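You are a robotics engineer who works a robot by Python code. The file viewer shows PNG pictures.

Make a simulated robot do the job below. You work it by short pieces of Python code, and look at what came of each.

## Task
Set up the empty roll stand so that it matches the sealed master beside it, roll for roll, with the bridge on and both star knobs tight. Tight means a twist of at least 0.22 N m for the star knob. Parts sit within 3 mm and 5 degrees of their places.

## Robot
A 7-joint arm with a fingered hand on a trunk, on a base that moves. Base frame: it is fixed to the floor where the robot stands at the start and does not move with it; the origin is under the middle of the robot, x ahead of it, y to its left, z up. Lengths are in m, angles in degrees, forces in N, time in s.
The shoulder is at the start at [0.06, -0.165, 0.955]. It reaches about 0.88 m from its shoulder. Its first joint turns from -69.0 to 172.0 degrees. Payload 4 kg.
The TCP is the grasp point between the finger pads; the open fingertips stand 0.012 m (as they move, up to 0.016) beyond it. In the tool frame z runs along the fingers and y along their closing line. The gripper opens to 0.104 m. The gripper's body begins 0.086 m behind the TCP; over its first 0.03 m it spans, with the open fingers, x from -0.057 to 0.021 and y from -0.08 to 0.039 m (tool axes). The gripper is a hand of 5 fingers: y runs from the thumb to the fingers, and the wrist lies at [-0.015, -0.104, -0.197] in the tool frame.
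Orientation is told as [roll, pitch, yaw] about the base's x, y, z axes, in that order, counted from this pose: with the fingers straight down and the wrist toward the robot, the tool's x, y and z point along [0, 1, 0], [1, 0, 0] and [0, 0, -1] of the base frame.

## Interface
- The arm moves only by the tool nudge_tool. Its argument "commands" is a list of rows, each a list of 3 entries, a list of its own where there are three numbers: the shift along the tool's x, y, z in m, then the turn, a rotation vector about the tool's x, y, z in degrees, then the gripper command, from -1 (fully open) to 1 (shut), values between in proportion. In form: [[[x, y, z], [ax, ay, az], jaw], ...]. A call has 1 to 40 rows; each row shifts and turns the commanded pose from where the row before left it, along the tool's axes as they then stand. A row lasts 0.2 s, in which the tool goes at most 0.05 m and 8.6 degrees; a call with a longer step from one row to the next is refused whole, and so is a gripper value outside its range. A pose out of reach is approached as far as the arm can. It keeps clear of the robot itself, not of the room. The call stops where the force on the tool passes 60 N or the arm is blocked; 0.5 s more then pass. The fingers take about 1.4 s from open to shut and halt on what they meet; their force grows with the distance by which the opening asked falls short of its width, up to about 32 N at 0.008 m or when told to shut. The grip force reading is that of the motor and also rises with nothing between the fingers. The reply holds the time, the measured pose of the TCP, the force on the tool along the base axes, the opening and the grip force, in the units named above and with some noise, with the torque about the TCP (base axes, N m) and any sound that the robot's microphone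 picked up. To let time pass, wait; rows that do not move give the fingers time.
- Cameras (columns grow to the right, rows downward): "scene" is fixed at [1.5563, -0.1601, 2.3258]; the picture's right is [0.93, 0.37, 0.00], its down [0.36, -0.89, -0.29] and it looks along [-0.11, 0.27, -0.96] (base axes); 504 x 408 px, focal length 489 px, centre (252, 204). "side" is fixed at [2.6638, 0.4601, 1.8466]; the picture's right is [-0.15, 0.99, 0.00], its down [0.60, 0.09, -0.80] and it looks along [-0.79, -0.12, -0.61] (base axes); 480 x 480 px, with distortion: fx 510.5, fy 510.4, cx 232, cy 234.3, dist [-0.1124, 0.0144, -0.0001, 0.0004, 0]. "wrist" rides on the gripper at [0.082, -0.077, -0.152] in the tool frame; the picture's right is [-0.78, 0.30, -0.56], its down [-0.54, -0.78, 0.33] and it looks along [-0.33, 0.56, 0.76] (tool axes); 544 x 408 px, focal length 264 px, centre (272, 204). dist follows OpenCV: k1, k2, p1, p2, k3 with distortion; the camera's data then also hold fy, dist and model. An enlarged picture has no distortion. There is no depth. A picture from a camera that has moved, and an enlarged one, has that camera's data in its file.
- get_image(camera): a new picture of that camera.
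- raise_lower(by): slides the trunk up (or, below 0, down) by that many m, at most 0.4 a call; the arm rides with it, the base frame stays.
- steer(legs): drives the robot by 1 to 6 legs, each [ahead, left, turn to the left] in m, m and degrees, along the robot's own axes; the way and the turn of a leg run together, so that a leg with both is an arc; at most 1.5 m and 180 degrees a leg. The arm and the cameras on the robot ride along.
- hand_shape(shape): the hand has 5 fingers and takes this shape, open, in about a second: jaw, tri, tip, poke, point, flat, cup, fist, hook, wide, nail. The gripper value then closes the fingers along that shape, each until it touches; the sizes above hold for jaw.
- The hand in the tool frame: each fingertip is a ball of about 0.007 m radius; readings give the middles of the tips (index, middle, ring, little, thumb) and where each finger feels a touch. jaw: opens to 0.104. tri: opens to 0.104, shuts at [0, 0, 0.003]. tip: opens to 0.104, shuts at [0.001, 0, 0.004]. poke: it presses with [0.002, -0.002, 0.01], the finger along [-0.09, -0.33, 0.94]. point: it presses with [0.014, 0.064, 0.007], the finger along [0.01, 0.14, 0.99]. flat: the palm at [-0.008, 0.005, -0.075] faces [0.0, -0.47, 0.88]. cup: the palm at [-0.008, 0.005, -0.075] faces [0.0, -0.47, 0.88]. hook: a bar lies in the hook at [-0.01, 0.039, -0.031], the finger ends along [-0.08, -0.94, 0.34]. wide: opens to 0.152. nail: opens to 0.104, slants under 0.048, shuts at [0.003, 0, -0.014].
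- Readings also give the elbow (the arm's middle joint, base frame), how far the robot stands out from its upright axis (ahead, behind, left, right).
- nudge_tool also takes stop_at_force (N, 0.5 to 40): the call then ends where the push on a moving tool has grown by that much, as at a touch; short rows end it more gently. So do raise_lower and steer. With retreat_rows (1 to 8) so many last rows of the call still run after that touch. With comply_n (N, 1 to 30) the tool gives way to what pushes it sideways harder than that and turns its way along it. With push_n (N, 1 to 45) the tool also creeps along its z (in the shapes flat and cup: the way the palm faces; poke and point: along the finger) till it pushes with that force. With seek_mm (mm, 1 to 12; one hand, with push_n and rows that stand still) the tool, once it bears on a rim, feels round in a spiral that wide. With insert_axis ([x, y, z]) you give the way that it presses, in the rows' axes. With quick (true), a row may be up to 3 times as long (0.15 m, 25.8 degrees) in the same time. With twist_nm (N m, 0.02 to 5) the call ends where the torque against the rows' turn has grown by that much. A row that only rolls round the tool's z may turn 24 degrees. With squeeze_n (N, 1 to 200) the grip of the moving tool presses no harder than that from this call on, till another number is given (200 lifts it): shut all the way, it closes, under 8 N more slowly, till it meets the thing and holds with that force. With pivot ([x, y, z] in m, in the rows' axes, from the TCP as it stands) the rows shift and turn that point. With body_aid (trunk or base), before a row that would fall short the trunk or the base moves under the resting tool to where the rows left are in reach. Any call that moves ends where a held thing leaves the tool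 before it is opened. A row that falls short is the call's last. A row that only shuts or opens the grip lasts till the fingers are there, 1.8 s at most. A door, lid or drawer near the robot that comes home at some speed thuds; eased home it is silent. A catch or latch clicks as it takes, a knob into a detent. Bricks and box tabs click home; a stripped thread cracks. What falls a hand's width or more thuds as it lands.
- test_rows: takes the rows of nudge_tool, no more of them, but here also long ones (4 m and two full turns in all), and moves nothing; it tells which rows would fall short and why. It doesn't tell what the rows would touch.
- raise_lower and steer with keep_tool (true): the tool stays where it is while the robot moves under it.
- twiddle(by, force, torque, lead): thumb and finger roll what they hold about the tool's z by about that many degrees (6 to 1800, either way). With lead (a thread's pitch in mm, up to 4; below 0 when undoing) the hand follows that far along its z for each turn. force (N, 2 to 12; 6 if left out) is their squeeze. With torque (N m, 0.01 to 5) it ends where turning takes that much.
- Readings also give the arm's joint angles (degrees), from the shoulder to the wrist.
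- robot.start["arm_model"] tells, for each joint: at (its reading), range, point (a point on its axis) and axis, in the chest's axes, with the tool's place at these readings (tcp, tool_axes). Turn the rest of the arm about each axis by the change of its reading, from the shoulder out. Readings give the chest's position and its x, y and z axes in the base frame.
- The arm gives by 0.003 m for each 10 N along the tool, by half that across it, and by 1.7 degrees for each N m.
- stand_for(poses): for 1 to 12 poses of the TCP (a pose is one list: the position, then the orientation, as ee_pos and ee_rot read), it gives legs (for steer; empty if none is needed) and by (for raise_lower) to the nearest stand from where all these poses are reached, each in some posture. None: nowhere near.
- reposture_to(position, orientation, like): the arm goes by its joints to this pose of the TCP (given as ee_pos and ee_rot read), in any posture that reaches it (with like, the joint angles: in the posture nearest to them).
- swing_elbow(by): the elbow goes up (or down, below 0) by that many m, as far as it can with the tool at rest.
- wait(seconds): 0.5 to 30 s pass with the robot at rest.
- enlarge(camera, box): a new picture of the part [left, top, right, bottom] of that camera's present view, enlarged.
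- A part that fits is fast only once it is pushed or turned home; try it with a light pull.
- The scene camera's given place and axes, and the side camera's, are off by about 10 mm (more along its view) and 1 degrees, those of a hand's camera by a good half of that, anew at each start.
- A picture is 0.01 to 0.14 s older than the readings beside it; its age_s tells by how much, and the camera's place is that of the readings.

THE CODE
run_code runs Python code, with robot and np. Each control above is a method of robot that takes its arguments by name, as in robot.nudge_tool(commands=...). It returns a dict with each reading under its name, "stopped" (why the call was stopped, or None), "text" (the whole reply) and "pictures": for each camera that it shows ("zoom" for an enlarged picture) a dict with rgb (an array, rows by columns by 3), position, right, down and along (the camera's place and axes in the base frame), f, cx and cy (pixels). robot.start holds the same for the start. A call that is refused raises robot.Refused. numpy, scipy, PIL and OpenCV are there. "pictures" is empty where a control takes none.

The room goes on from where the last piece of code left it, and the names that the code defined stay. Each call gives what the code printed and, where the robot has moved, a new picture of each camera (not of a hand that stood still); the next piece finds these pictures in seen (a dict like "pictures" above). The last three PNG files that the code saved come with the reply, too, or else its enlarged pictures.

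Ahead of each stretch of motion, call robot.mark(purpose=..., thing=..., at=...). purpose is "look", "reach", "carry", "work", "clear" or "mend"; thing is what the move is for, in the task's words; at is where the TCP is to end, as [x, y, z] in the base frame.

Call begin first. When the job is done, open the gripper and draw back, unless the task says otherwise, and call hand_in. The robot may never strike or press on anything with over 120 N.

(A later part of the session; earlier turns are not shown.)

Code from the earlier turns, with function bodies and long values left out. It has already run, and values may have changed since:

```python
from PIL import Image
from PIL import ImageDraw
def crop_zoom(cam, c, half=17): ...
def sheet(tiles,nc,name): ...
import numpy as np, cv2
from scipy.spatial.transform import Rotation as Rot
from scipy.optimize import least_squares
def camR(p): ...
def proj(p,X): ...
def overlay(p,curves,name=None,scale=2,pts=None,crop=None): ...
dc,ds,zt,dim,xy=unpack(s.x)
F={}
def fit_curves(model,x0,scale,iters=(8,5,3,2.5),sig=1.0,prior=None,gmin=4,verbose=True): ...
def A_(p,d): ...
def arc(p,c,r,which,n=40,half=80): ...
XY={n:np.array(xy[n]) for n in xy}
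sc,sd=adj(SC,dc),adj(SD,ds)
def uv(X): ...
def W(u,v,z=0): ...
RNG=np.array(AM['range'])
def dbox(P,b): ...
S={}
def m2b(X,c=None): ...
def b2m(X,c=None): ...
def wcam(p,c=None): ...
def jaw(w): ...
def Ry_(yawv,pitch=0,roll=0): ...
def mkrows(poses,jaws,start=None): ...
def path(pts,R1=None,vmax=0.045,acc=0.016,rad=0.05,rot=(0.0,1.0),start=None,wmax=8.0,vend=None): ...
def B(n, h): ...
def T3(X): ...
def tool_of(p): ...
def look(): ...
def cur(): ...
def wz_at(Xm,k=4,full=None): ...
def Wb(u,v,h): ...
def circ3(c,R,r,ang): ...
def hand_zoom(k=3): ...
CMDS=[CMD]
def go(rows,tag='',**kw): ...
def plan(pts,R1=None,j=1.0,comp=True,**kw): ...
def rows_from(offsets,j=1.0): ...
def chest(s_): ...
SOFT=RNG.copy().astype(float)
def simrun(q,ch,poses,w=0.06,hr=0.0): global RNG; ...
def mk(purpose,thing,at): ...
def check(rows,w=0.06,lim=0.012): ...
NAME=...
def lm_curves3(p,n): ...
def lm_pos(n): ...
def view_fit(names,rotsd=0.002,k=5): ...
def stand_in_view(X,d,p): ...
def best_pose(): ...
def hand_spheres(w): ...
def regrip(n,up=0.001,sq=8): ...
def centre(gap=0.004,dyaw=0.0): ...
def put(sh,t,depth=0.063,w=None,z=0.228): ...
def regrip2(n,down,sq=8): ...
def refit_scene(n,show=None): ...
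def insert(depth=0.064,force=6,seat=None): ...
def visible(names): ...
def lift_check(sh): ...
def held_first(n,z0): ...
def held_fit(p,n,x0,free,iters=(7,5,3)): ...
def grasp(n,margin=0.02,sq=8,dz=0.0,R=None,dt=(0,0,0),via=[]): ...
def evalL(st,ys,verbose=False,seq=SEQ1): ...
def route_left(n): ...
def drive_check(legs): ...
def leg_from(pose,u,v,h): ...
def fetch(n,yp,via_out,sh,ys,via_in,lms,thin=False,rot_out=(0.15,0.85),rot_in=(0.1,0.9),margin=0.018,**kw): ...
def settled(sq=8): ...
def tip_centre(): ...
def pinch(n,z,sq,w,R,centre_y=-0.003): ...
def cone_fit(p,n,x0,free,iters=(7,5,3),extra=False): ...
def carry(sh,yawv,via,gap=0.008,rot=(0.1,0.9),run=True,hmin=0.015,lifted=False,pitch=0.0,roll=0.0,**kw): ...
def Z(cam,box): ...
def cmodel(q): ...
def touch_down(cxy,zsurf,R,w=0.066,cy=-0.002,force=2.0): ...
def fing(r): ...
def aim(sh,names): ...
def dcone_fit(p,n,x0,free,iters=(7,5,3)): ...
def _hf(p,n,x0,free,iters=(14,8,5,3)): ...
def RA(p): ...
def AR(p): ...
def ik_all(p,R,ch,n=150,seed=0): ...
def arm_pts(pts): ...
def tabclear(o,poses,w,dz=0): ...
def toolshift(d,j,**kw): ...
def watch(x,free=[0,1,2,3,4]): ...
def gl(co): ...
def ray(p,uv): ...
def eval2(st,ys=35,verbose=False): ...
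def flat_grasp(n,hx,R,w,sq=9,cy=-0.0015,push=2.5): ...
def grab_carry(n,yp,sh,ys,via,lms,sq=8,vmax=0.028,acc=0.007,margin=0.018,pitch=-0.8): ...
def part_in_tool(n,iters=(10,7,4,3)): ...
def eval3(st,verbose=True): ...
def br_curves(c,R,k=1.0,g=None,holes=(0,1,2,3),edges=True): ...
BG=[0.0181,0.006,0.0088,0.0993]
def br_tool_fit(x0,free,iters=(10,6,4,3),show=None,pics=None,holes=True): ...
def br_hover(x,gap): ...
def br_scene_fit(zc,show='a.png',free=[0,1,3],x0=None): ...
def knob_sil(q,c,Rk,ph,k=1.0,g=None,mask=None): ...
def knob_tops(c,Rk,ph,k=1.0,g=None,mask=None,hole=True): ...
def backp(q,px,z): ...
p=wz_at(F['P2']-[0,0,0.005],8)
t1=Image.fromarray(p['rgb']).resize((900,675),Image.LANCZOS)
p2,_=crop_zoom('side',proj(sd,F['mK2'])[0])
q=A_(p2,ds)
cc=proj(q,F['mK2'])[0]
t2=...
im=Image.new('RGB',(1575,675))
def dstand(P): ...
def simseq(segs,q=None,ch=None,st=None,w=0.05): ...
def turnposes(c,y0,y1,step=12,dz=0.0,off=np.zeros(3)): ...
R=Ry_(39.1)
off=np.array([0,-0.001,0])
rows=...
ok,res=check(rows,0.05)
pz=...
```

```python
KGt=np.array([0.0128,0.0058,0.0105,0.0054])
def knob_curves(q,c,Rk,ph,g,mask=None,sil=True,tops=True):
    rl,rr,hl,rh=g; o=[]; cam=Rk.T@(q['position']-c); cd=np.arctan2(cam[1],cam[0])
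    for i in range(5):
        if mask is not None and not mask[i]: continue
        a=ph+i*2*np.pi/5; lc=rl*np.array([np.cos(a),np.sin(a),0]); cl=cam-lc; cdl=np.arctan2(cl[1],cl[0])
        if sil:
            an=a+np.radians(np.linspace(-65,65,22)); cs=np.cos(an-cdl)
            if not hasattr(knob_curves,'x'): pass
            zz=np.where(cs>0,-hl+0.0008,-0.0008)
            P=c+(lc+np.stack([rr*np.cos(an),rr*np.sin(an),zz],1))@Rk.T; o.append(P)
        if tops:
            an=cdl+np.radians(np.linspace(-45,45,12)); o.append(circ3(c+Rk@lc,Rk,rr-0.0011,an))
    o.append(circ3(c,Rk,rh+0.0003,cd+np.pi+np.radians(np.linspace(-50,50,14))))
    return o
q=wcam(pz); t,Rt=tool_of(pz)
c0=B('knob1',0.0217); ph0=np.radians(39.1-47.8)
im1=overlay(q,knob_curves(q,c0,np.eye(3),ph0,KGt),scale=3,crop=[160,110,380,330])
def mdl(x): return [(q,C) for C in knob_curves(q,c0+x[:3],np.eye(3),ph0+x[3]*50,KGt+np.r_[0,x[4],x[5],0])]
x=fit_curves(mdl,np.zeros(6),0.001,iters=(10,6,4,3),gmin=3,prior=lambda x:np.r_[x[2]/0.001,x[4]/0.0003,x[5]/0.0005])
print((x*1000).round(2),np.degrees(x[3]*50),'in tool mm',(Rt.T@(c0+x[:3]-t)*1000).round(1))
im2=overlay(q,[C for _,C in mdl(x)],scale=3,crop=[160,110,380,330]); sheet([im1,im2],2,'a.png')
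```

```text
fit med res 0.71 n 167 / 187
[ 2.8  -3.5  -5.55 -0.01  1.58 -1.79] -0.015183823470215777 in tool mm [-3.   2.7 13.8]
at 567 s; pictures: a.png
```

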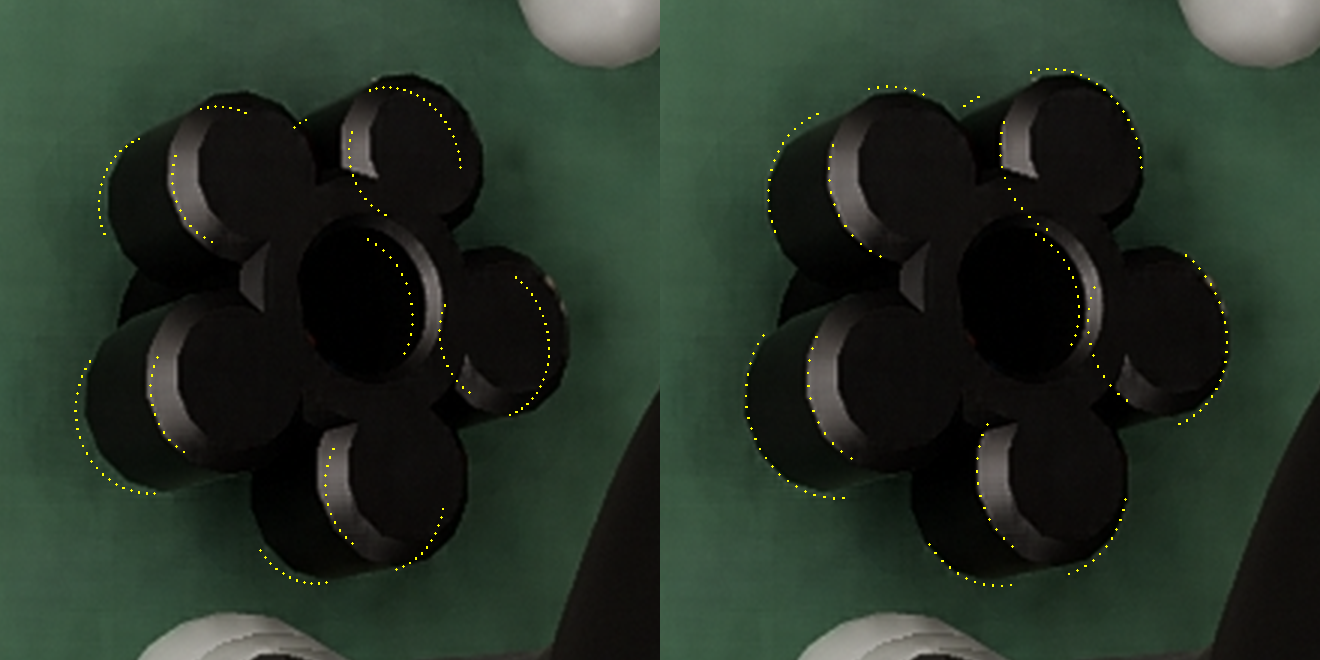

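```python
AA=np.linspace(0,2*np.pi,40,endpoint=False)
def knob_hulls(q,c,Rk,ph,g):
    rl,rr,hl,rhub,H=g; ch=0.0009; o=[]
    ring=lambda lc,r,z: c+(lc+np.stack([r*np.cos(AA),r*np.sin(AA),0*AA+z],1))@Rk.T
    for i in range(5):
        a=ph+i*2*np.pi/5; lc=rl*np.array([np.cos(a),np.sin(a),0])
        o.append(np.vstack([ring(lc,rr-ch,0),ring(lc,rr,-ch),ring(lc,rr,-hl+ch),ring(lc,rr-ch,-hl)]))
    z=np.zeros(3); o.append(np.vstack([ring(z,rhub-ch,0),ring(z,rhub,-ch),ring(z,rhub,-H+ch),ring(z,rhub-ch,-H)]))
    from scipy.spatial import ConvexHull
    out=[]
    for P in o:
        U=proj(q,P); h=ConvexHull(U); out.append((U[h.vertices],h.equations))
    return out
def knob_sd(hulls,U): return np.min([(U@e[:,:2].T+e[:,2]).max(1) for _,e in hulls],0)
def knob_outline(hulls,n=6):
    P=[];N=[]
    for k,(V,e) in enumerate(hulls):
        V2=np.roll(V,-1,0); L=np.linalg.norm(V2-V,axis=1)
        for a,b,l in zip(V,V2,L):
            m=max(1,int(l/2.5)); 
            for s in (np.arange(m)+0.5)/m:
                P.append(a+(b-a)*s); d=(b-a)/l; N.append([d[1],-d[0]])
    P=np.array(P);N=np.array(N); keep=knob_sd(hulls,P+N*2.5)>2.2
    return P[keep],N[keep]
from scipy.ndimage import map_coordinates, gaussian_filter
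def knob_fit(qs,pose,x0,scale,prior=None,iters=(12,7,4,3),gmin=3,okf=None):
    """pose(x)->(c,Rk,ph,g); dark inside, brighter outside"""
    x=np.array(x0,float); Gs=[gaussian_filter(q['rgb'].astype(float).max(2),0.9) for q in qs]
    for w in iters:
        obs=[]
        for q,G in zip(qs,Gs):
            P,N=knob_outline(knob_hulls(q,*pose(x))); s=np.arange(-w,w+0.01,0.25); X=P[:,None]+N[:,None]*s[None,:,None]
            v=map_coordinates(G,[X[...,1]-0.5,X[...,0]-0.5],order=1,mode='nearest'); g=np.gradient(np.log(v+15),axis=1)*4*40; k=g.argmax(1); E=X[np.arange(len(P)),k]
            good=(g.max(1)>gmin)&(k>0)&(k<len(s)-1)
            if okf: good&=okf(q,E)
            obs.append(E[good])
        def f(x):
            r=[knob_sd(knob_hulls(q,*pose(x)),E) for q,E in zip(qs,obs)]
            if prior: r.append(prior(x))
            return np.concatenate(r)
        s_=least_squares(f,x,x_scale=scale,loss='cauchy',f_scale=max(0.6,w/5),diff_step=None); x=s_.x
    print('knob fit med',np.median(np.abs(s_.fun)).round(2),'n',len(s_.fun))
    return x,obs
def knob_show(q,ps,E=None,half=80,scale=4):
    P,N=knob_outline(knob_hulls(q,*ps)); cc=P.mean(0); c,Rk,ph,g=ps
    im=Image.fromarray(q['rgb']).resize((int(q['rgb'].shape[1]*scale),int(q['rgb'].shape[0]*scale)),Image.LANCZOS); im=im.point(lambda v:255*(v/255)**0.7); d=ImageDraw.Draw(im)
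    for u in np.vstack([P,proj(q,circ3(c,Rk,0.0054,AA))])*scale: d.ellipse([u[0]-1,u[1]-1,u[0]+1,u[1]+1],fill=(255,255,0))
    if E is not None:
        for u in E*scale: d.ellipse([u[0]-1,u[1]-1,u[0]+1,u[1]+1],fill=(255,0,0))
    return im.crop([int((cc[0]-half)*scale),int((cc[1]-half)*scale),int((cc[0]+half)*scale),int((cc[1]+half)*scale)])
G5=np.array([0.0128,0.0059,0.0105,0.0095,0.0217])
pose=lambda x:(c0+x[:3],np.eye(3),ph0+x[3]*50,G5+np.r_[x[4:8],0])
x,obs=knob_fit([q],pose,np.r_[0.0005,-0.001,0,0,0,0,0,0],0.001,prior=lambda x:np.r_[x[2]/0.0003,x[4]/0.0003,x[5]/0.0003,x[6]/0.001,x[7]/0.001])
print((x*1000).round(2),np.degrees(x[3]*50),'in tool mm',(Rt.T@(c0+x[:3]-t)*1000).round(1))
knob_show(q,pose(x),obs[0],half=100).save('a.png')
```

```text
knob fit med 0.26 n 158
[ 1.29 -1.45 -0.   -0.05 -0.22  0.35  1.46  0.47] -0.1565475800091818 in tool mm [-1.2  0.9  8.3]
at 567 s; pictures: a.png
```

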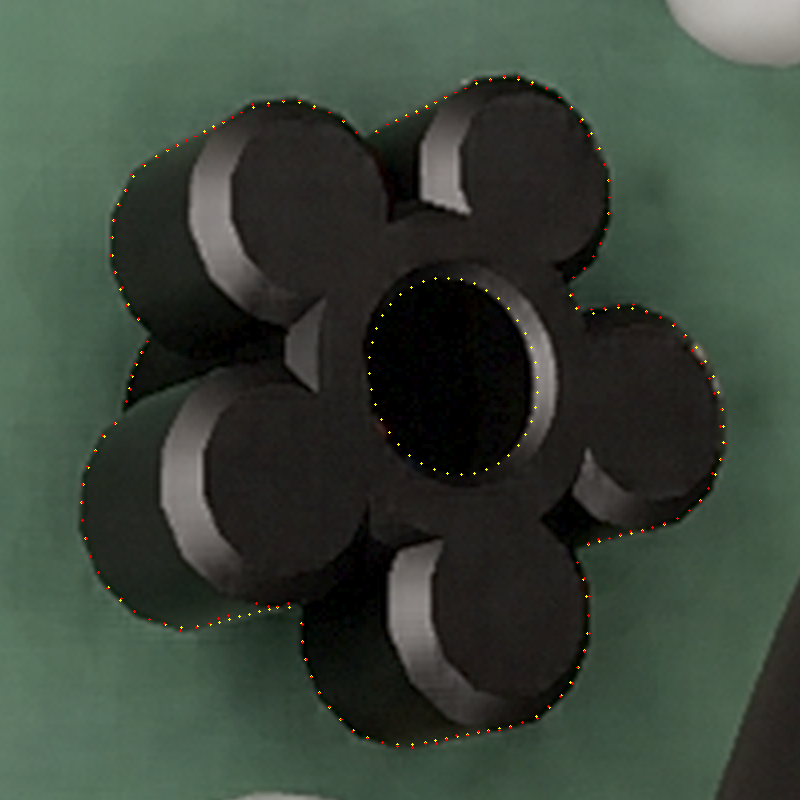

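```python
G5=np.array([0.0126,0.00625,0.012,0.010,0.022]); KC=c0+x[:3]; KPHB=ph0+x[3]*50
R=Ry_(39.0); tgt=KC-R@np.array([0,-0.0008,-0.002]); t,_=best_pose(); print((tgt-t)*1000)
rows=plan([t+(tgt-t)*[1,1,0.4],tgt],R,j=lambda n:list(np.linspace(jaw(0.05),jaw(0.044),n)),vmax=0.006,acc=0.004)
r=go(rows+[[[0,0,0],[0,0,0],1.0]],'grasp',squeeze_n=10); fing(r)
pz=hand_zoom(3.2); Image.fromarray(pz['rgb']).resize((1088,816),Image.LANCZOS).save('a.png')
```

```text
[ 1.5857 -1.8924 -9.8346]
grasp t=569.0 stop=None tcp=[0.9784 0.0621 0.0216] rpy=[-0.  -0.1 38.8] F=[0.1, -0.1, -0.6] T=[0.0, 0.0, 0.03] w=0.0269 g=4.9
     q [72.3, 19.3, -94.0, 67.7, 40.2, -61.6, 77.2] elbow [0.59 0.03 0.31] base [ 0.466 -0.417] 2.9 cz 1.2606 {'touch': [None, [-0.0041, 0.0109, 0.0045], None, None, [-0.0018, -0.0191, 0.0028]]}
     true-cmd mm [ 0.7 -1.9 -3.1] deg [-0.19 -0.1   0.12]
      tips [[9.0, 20.1, 3.7], [-8.8, 14.9, 3.9], [-0.1, -25.1, 3.2]] touch [None, [-4.1, 10.9, 4.5], [-1.8, -19.1, 2.8]]
at 569 s; pictures: scene, wrist, side, a.png
```

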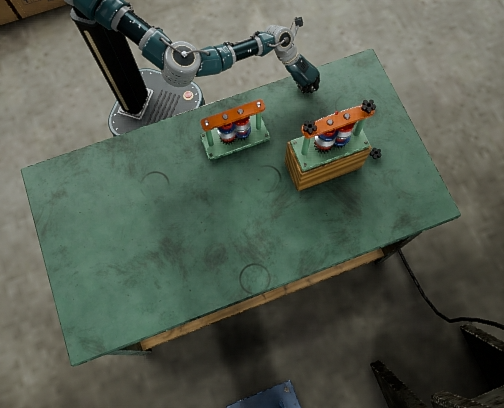

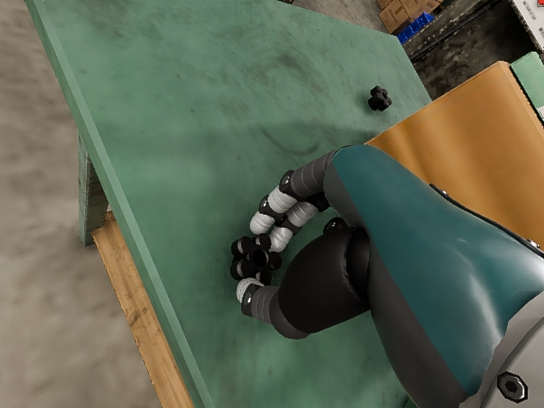

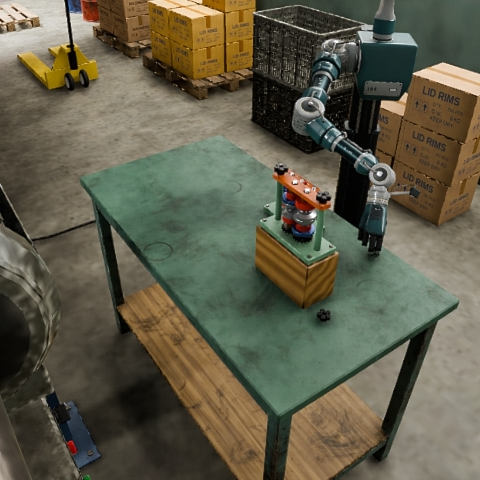

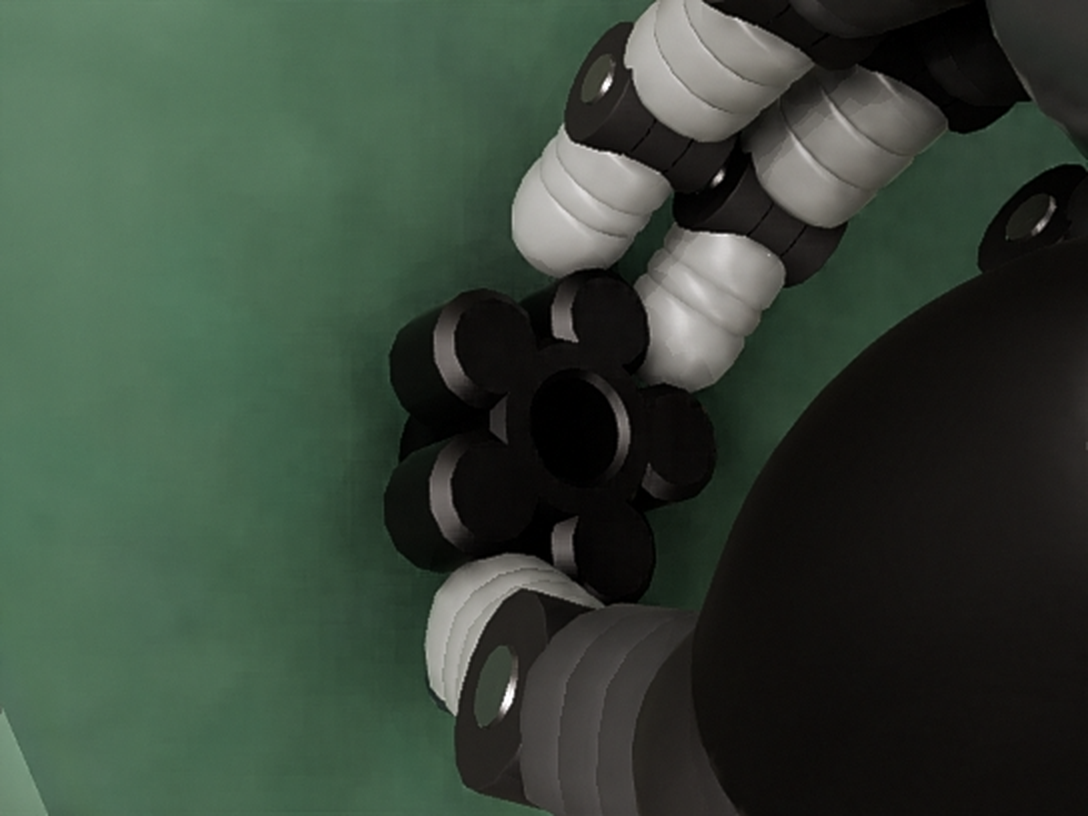

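```python
r=go([[[0,0,0],[0,0,0],1.0]]*2,'settle'); fing(r)
def knob_held(pz,x0=None,free_tilt=True,zprior=0.0006,show='a.png',mask_f=True):
    """knob pose in the tool frame: top centre, tilt (about tool x,y), phase (lobe 0 from tool +y)"""
    q=wcam(pz); t,Rt=tool_of(pz); x0=np.array(x0,float); Fl=np.array([[0,1,0],[1,0,0],[0,0,-1.]])
    def pose(x): return (t+Rt@x[:3],Rt@Rot.from_rotvec([x[3]*50,x[4]*50,0]).as_matrix()@Fl,x[5]*50,G5)
    tips=[t+Rt@np.array(S['fingertips'][i]) for i in(0,1,4)]
    def okf(q,E):
        ok=np.ones(len(E),bool)
        T=proj(q,tips[2])[0]; rad=0.0125*q['f']/np.linalg.norm(tips[2]-q['position'])
        return np.linalg.norm(E-T,axis=1)>rad
    x,obs=knob_fit([q],pose,x0,0.001,prior=lambda x:np.r_[(x[2]-x0[2])/zprior*0.3,(x[3:5]-x0[3:5])*50/np.radians(3 if free_tilt else 0.1)*0.3],okf=okf)
    print('knob top in tool mm',(x[:3]*1000).round(1),'tilt deg',np.degrees(x[3:5]*50).round(1),'phase',np.degrees(x[5]*50).round(1))
    im=knob_show(q,pose(x),obs[0],half=105)
    if show: im.save(show)
    return x,pose(x),im
pz=hand_zoom(3.2); kx,kp,im=knob_held(pz,[0,-0.0035,-0.0005,0,0,0])
```

```text
settle t=569.9 stop=None tcp=[0.9783 0.0622 0.0216] rpy=[-0.  -0.1 38.8] F=[0.5, -0.4, -0.4] T=[0.01, 0.0, 0.0] w=0.0229 g=6.8
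     q [72.3, 19.3, -94.0, 67.7, 40.2, -61.6, 77.2] elbow [0.59 0.03 0.31] base [ 0.466 -0.417] 2.9 cz 1.2606 {'mean force': [0.06, 0.1, -0.06], 'touch': [[0.0067, 0.0153, 0.0041], [-0.0053, 0.0112, 0.0042], None, None, [-0.0014, -0.018, 0.0029]]}
     true-cmd mm [ 0.6 -2.  -3.1] deg [-0.19 -0.1   0.12]
      tips [[8.8, 19.0, 3.8], [-8.5, 14.2, 3.6], [0.2, -22.3, 2.8]] touch [[6.7, 15.3, 4.1], [-5.3, 11.2, 4.2], [-1.4, -18.0, 2.9]]
knob fit med 0.3 n 115
knob top in tool mm [ 1.1 -1.7  0. ] tilt deg [ 2.9 -1.8] phase 4.9
at 570 s; pictures: scene, wrist, side, a.png
```

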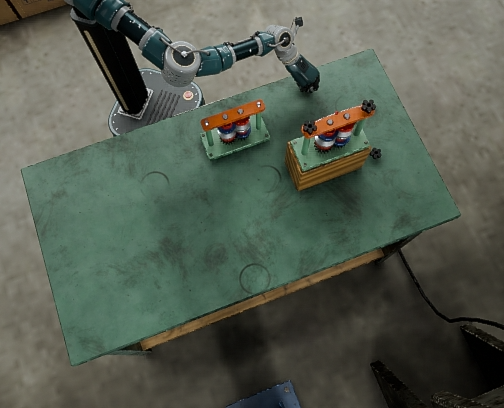

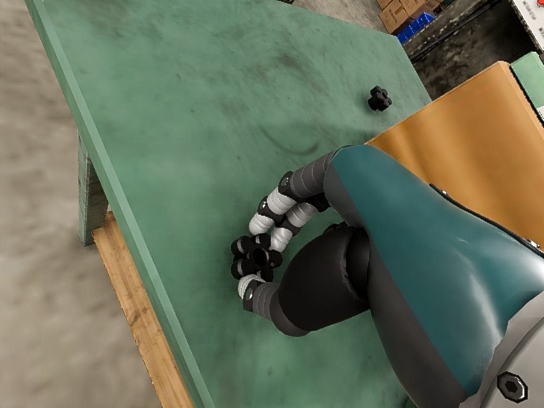

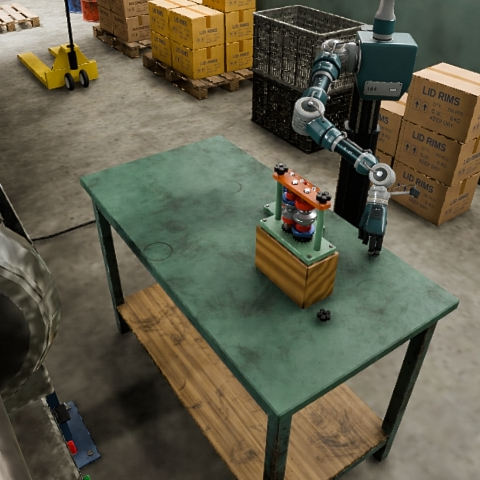

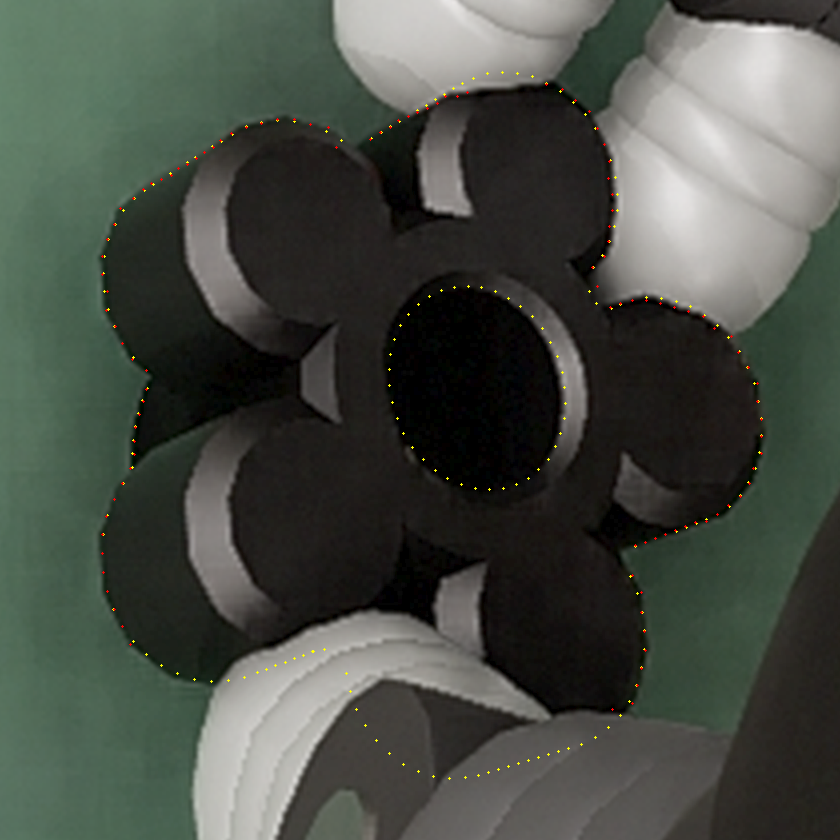

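```python
def knob_axis(kx):
    Rl=Rot.from_rotvec([kx[3]*50,kx[4]*50,0]).as_matrix(); return kx[:3]+Rl@[0,0,0.022],Rl[:,2]
R=Ry_(183); bot=np.array([0.0006,-0.002,0.0215]); hov=m2b(F['P1'])+[0,0,0.009]-R@bot
mk('carry','star knob',m2b(F['P1'])+[0,0,0.018])
c,Rc=CMDS[0]; lift=rows_from([[0,0,0.002],[0,0,0.006]]); st=(c+[0,0,0.006],Rc)
ps=path([Wb(0.97,0.06,0.09),Wb(0.80,0.075,0.235),hov+[0,0,0.035],hov],R,start=st,rad=0.1,rot=(0.05,0.93),vmax=0.023,acc=0.005,wmax=5)
rows=lift+mkrows(ps,[1.0]*len(ps),start=st); print(len(rows))
ok,res=check(rows,0.025); print(ok)
```

```text
38
sim [  92.   64.  -93.   77.  124. -105. -115.] [0.35 0.09 0.42] {'armM': 0.15, 'armS': 0.109, 'handM': 0.142, 'handS': 0.021, 'err': 0.0, 'tab': 0.185, 'dq': 9.208}
38 rows: every row is in reach
True
at 570 s; pictures: scene, wrist, side
```

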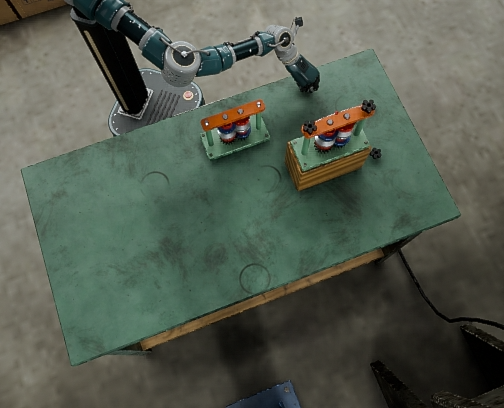

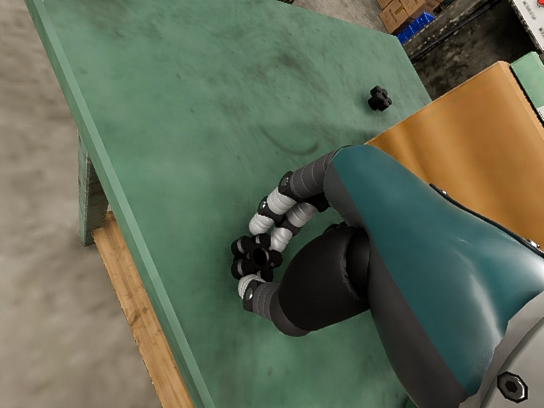

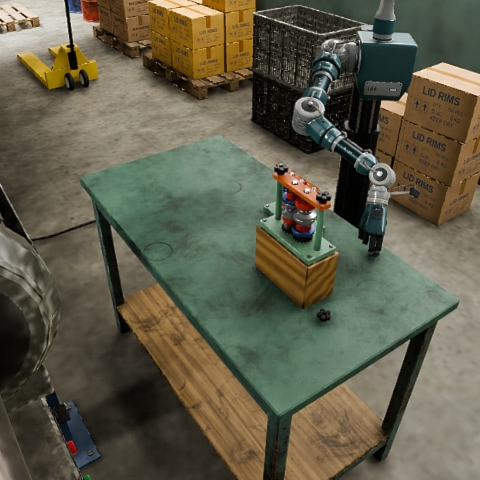

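```python
P=T3(np.array([p+Q@bot for p,Q in ps])); dd=dstand(P); print(dd.round(3))
if dd[:-5].min()>0.028:
    r=go(rows,'carry'); fing(r)
    pz=hand_zoom(3.2); kx,kp,im=knob_held(pz,kx)
    Image.fromarray(S['full']['rgb']).resize((1088,816),Image.LANCZOS).save('b.png')
```

```text
[0.211 0.21  0.207 0.198 0.187 0.173 0.159 0.146 0.134 0.123 0.112 0.103 0.095 0.087 0.079 0.072 0.066 0.061 0.058 0.057 0.057 0.057 0.057 0.057 0.057 0.056
 0.055 0.054 0.053 0.049 0.049 0.038 0.03  0.021 0.013 0.008]
carry t=577.9 stop=None tcp=[0.6131 0.1487 0.2088] rpy=[  0.1  -0.1 182.8] F=[-0.6, 0.3, -0.6] T=[0.0, 0.01, 0.02] w=0.0232 g=7.4
     q [77.8, 62.7, -73.6, 77.7, 117.6, -110.0, -110.6] elbow [0.35 0.09 0.39] base [ 0.466 -0.417] 2.9 cz 1.2666 {'touch': [[0.0066, 0.0152, 0.004], [-0.0048, 0.0118, 0.0038], None, None, [0.0005, -0.0181, 0.0025]]}
     true-cmd mm [ 2.2  0.7 -1.1] deg [ 0.03  0.09 -0.22]
      tips [[8.8, 18.2, 3.9], [-8.5, 14.2, 3.6], [0.2, -22.3, 2.8]] touch [[6.6, 15.2, 4.0], [-4.8, 11.8, 3.8], [0.5, -18.1, 2.5]]
knob fit med 0.3 n 111
knob top in tool mm [ 1.  -1.9  0.4] tilt deg [ 1.7 -1.7] phase 5.2
at 578 s; pictures: scene, wrist, side, a.png, b.png
```

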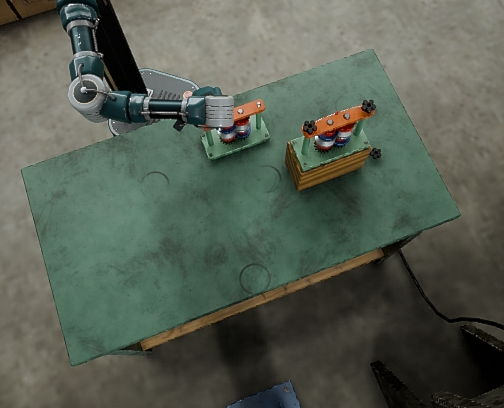

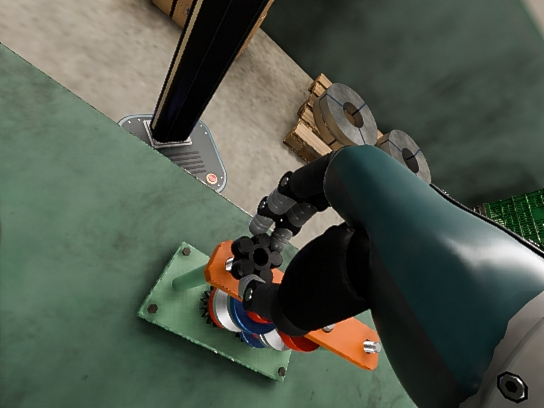

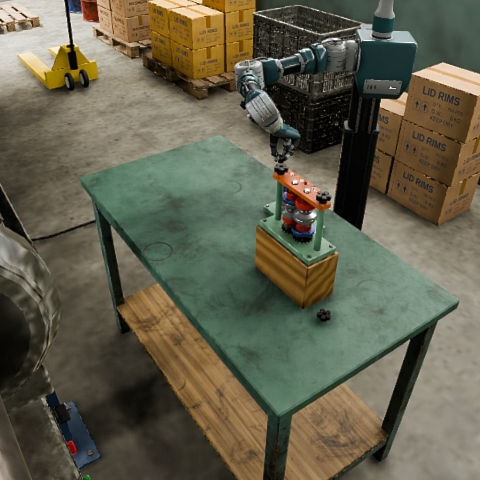

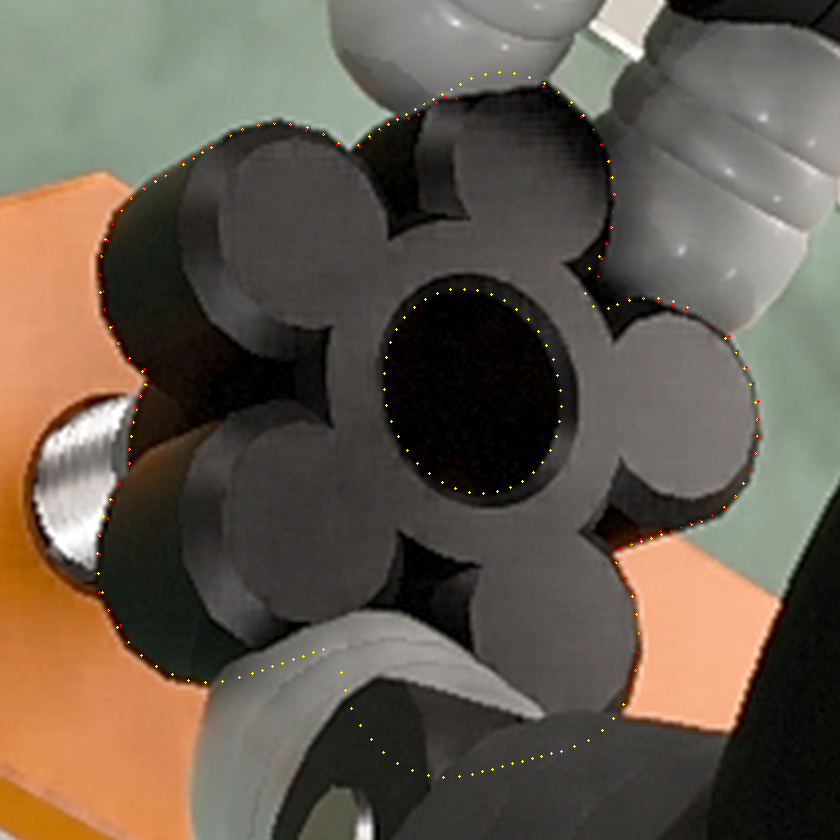

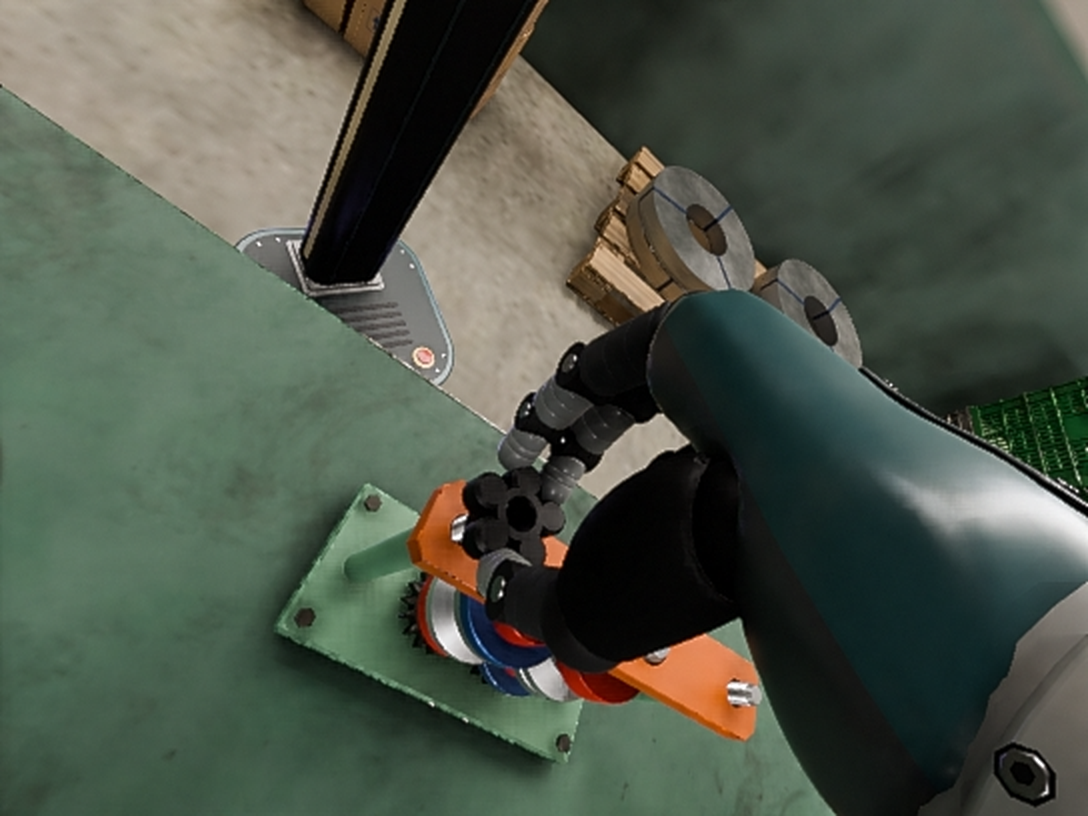

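```python
lm_old=lm_curves3
def side_lines(p,c,r,z0,z1,n=10):
    d=p['position'][:2]-c[:2]; d/=np.linalg.norm(d); s=np.array([-d[1],d[0]]); return [np.c_[np.tile(c[:2]+sg*r*s,(n,1)),np.linspace(zt+z0,zt+z1,n)] for sg in(1,-1)]
def lm_curves3(p,n):
    if n in('P1','P2'): return [arc(p,F[n],0.0036,'all',n=20)]+side_lines(p,F[n],0.005,0.170,0.176)
    if n[:4]=='hole': return [arc(p,np.r_[F[n[4:]][:2],zt+0.168],0.0066,'near',n=20,half=55)]
    if n[:4]=='post': return side_lines(p,F[n[4:]],0.0088,0.03,0.09,20)+[arc(p,np.r_[F[n[4:]][:2],zt+0.02],0.0088,'near',n=30,half=80)]
    return lm_old(p,n)
lp_old=lm_pos
def lm_pos(n):
    if n[:4]=='hole': return np.r_[F[n[4:]][:2],zt+0.168]
    if n[:4]=='post': return np.r_[F[n[4:]][:2],zt+0.045]
    return lp_old(n)
d,p0,ims=view_fit(['postP1','P2','holeP1'])
stud=stand_in_view(F['P1'],d,p0); stud0=m2b(F['P1']); t,Rt=tool_of(pz); b_,ax=knob_axis(kx); kb=t+Rt@b_
print('stud(view)-stud(cal) mm',((stud-stud0)*1000).round(1),'stud - knob bottom',((stud-kb)*1000).round(1),'untilted',((stud-t-Rt@(kx[:3]+[0,0,0.022]))*1000).round(1))
p2,_=crop_zoom('side',proj(sd,F['P1'])[0]); q2=A_(p2,ds); cc=proj(q2,F['P1']+[0,0,0.01])[0]
im2=overlay(q2,[circ3(F['P1'],np.eye(3),0.0036,AA),circ3(b2m(kb),np.eye(3),0.01,AA)],scale=5,crop=[cc[0]-60,cc[1]-60,cc[0]+60,cc[1]+60])
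Sx=Image.new('RGB',(1200,720)); 
for i,im in enumerate(ims): Sx.paste(im,((i%2)*300,(i//2)*360))
Sx.paste(im2,(600,0)); Sx.save('a.png')
```

```text
fit med res 0.5 n 139 / 150
3dof [-0.7 -0.  -0.1] 6dof [-1.4 -1.7 -2.2] [ 0.54 -0.07 -0.11]
stud(view)-stud(cal) mm [1.  0.  1.3] stud - knob bottom [-2.1 -0.4 -5.8] untilted [-1.2 -0.4 -5.8]
at 578 s; pictures: a.png
```

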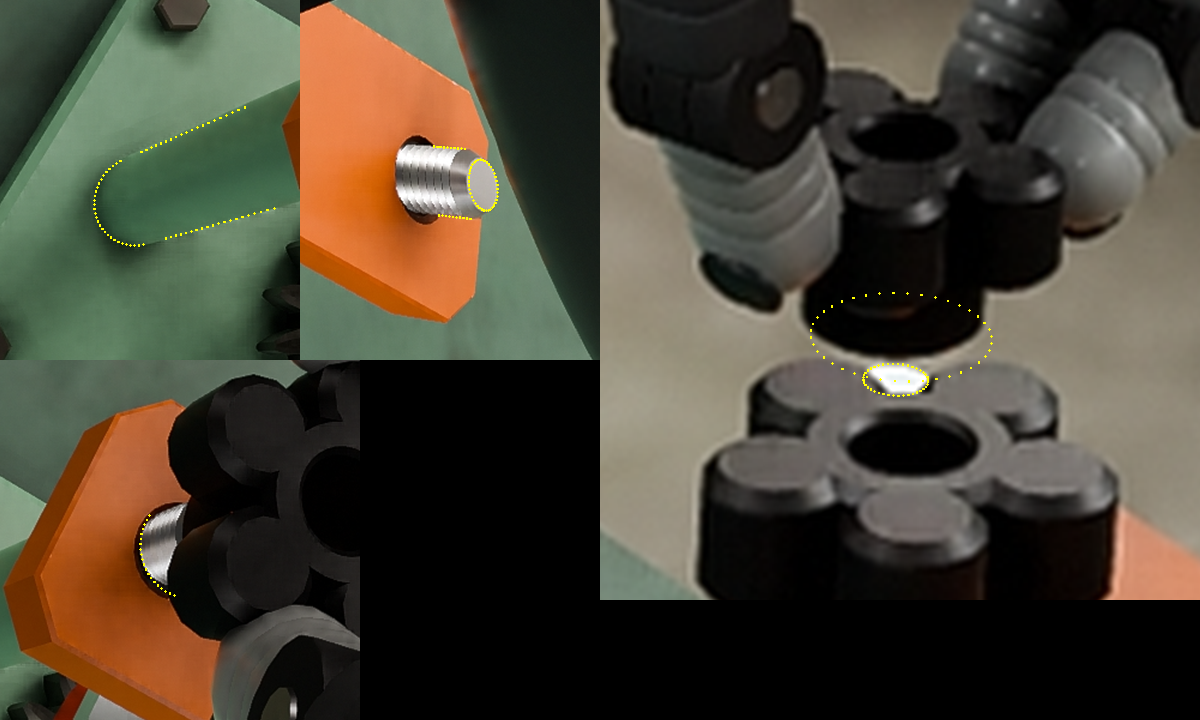

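```python
t,Rt=tool_of(pz); cv=[]
Mx=camR(q2)
for i in(0,1,4):
    c_=b2m(t+Rt@np.array(S['fingertips'][i])); cv.append(c_+0.0071*(np.cos(AA)[:,None]*Mx[0]+np.sin(AA)[:,None]*Mx[1]))
c_,Rk,ph,g=kp; cM=b2m(c_)
for i in range(5):
    a=ph+i*2*np.pi/5; cv.append(circ3(cM+Rk@[0.0128*np.cos(a),0.0128*np.sin(a),0],Rk,0.0054,AA))
cv.append(circ3(F['P1'],np.eye(3),0.0036,AA))
overlay(q2,cv,'a.png',scale=8,crop=[cc[0]-60,cc[1]-70,cc[0]+60,cc[1]+40])
q=wcam(pz); cv=[]; Mx=camR(q)
for i in(0,1,4):
    c_=(t+Rt@np.array(S['fingertips'][i])); cv.append(c_+0.007*(np.cos(AA)[:,None]*Mx[0]+np.sin(AA)[:,None]*Mx[1]))
overlay(q,cv,'b.png',scale=2)
```

```text
at 578 s; pictures: a.png, b.png
```

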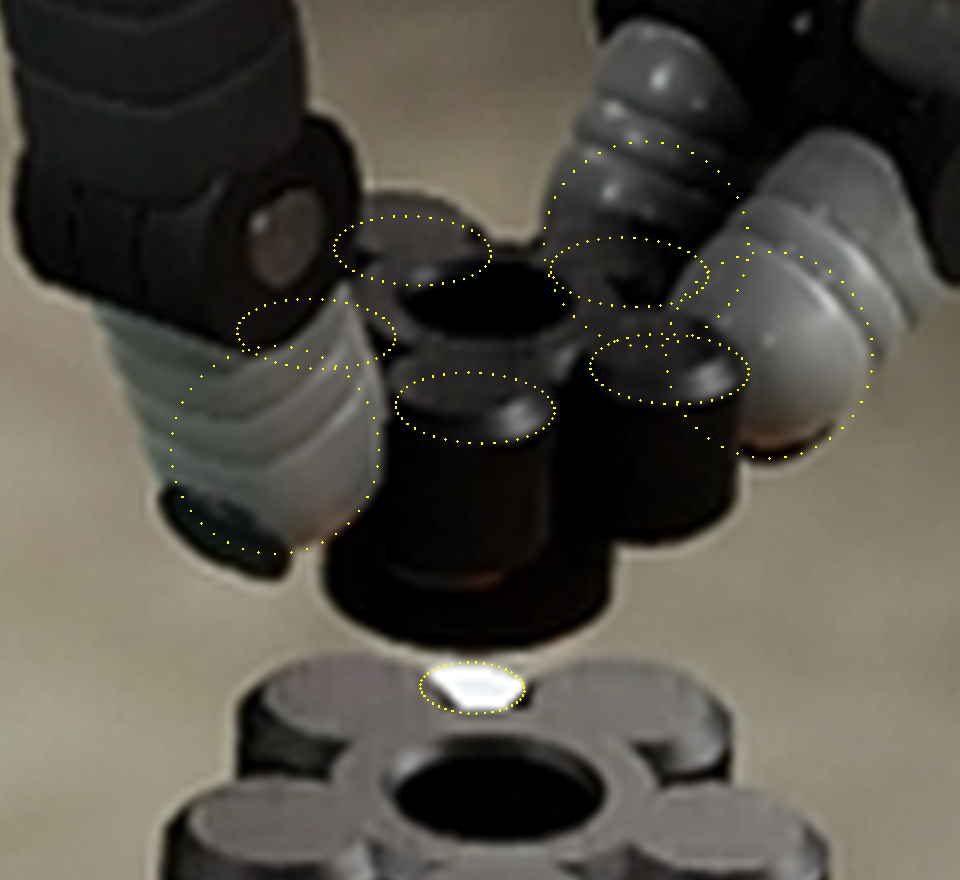

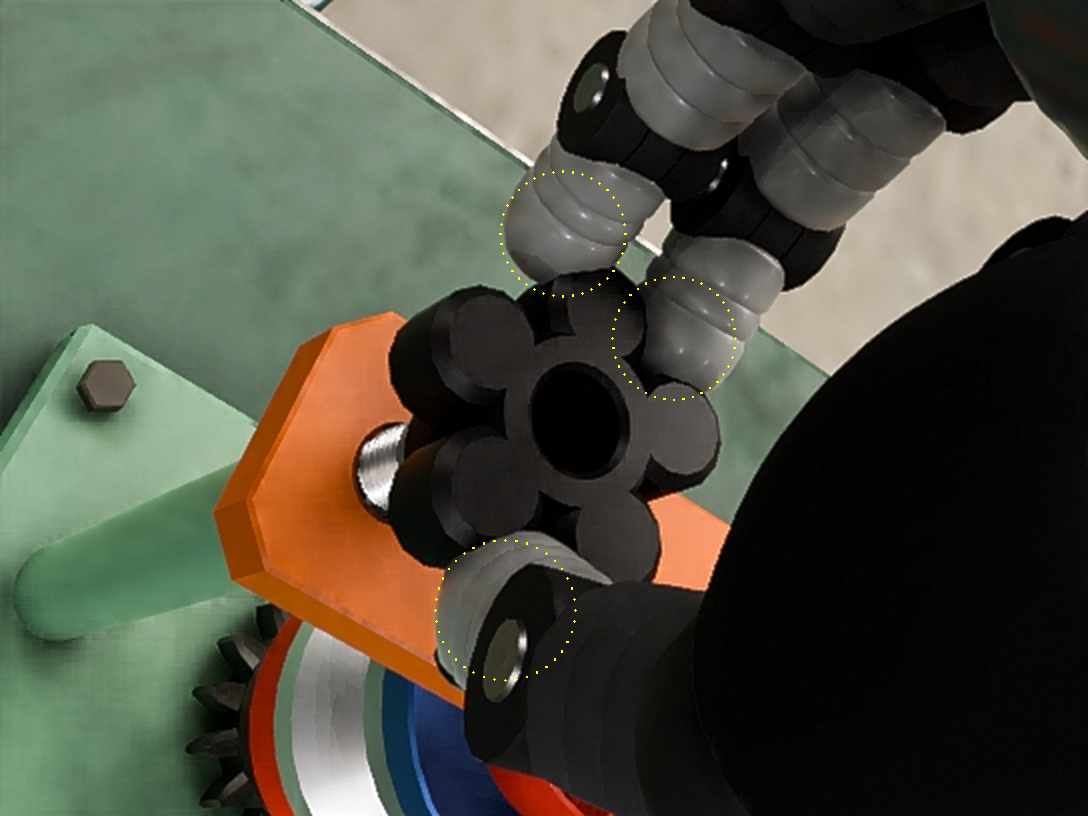

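```python
c_=np.array([-0.0009,0.0004]); z0=cur()[0][2]
r=go(rows_from([[c_[0],c_[1],-z] for z in(0.002,0.0045,0.007,0.009,0.011,0.013,0.015)]),'set',stop_at_force=3); fing(r); print('down mm',(z0-cur()[0][2])*1000, r['text'][:300])
def side_view(n='P1',dz=0.005,half=60,scale=6):
    p2,_=crop_zoom('side',proj(sd,F[n])[0]); q2=A_(p2,ds); cc=proj(q2,F[n]+[0,0,dz])[0]
    return q2,overlay(q2,[circ3(F[n],np.eye(3),0.0036,AA)],scale=scale,crop=[cc[0]-half,cc[1]-half,cc[0]+half,cc[1]+half])
pz=hand_zoom(3.2); kx,kp,im=knob_held(pz,kx,show=None); q2,im2=side_view(scale=7); sheet([im,im2],2,'a.png')
```

```text
set t=579.9 stop=stopped in row 7: the force on the tool changed by as much as was asked; the commanded pose now lies on the row's line, as far along as the tool got tcp=[0.6127 0.1481 0.1973] rpy=[  0.   -0.1 182.7] F=[-1.4, -0.2, 0.5] T=[0.02, -0.01, 0.0] w=0.0205 g=8.7
     q [76.4, 62.8, -73.6, 77.7, 117.0, -108.9, -111.4] elbow [0.35 0.09 0.38] base [ 0.466 -0.417] 2.9 cz 1.2666 {'touch': [[0.0063, 0.0157, 0.0033], [-0.0051, 0.0118, 0.0037], None, None, [0.0008, -0.0173, 0.0032]], 'stopped in row 7': "the force on the tool changed by as much as was asked; the commanded pose now lies on the row's line, as far along as the tool got"}
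cmd-true mm [-1.7 -0.6  0.7] deg [-0.02 -0.08  0.3 ] rms 0.91 8
     true-cmd mm [ 0.8  0.2 -0.2] deg [ 0.03  0.07 -0.31]
      tips [[8.5, 18.8, 4.0], [-9.1, 14.6, 3.6], [1.4, -22.2, 3.6]] touch [[6.3, 15.7, 3.3], [-5.1, 11.8, 3.7], [0.8, -17.3, 3.2]]
down mm 11.394401019848566 clock: 579.9
ee_pos: [1.1842, 0.3982, 1.0461]
ee_rot: [0.0, -0.1, 134.9]
wrist_force: [-1.4, -0.2, 0.5]
wrist_torque: [0.02, -0.01, 0.0]
gripper_width: 0.0205
grasp_force: 8.7
shape: tri
fingertips: [[0.0085, 0.0188, 0.004], [-0.0091, 0.0146, 0.0036], [-0.0259, -0.0041, -0.065], [-0.0365, -0.0044, -
knob fit med 0.31 n 106
knob top in tool mm [ 1.1 -1.   1.4] tilt deg [ 0.2 -1.8] phase 3.7
at 580 s; pictures: scene, wrist, side, a.png
```

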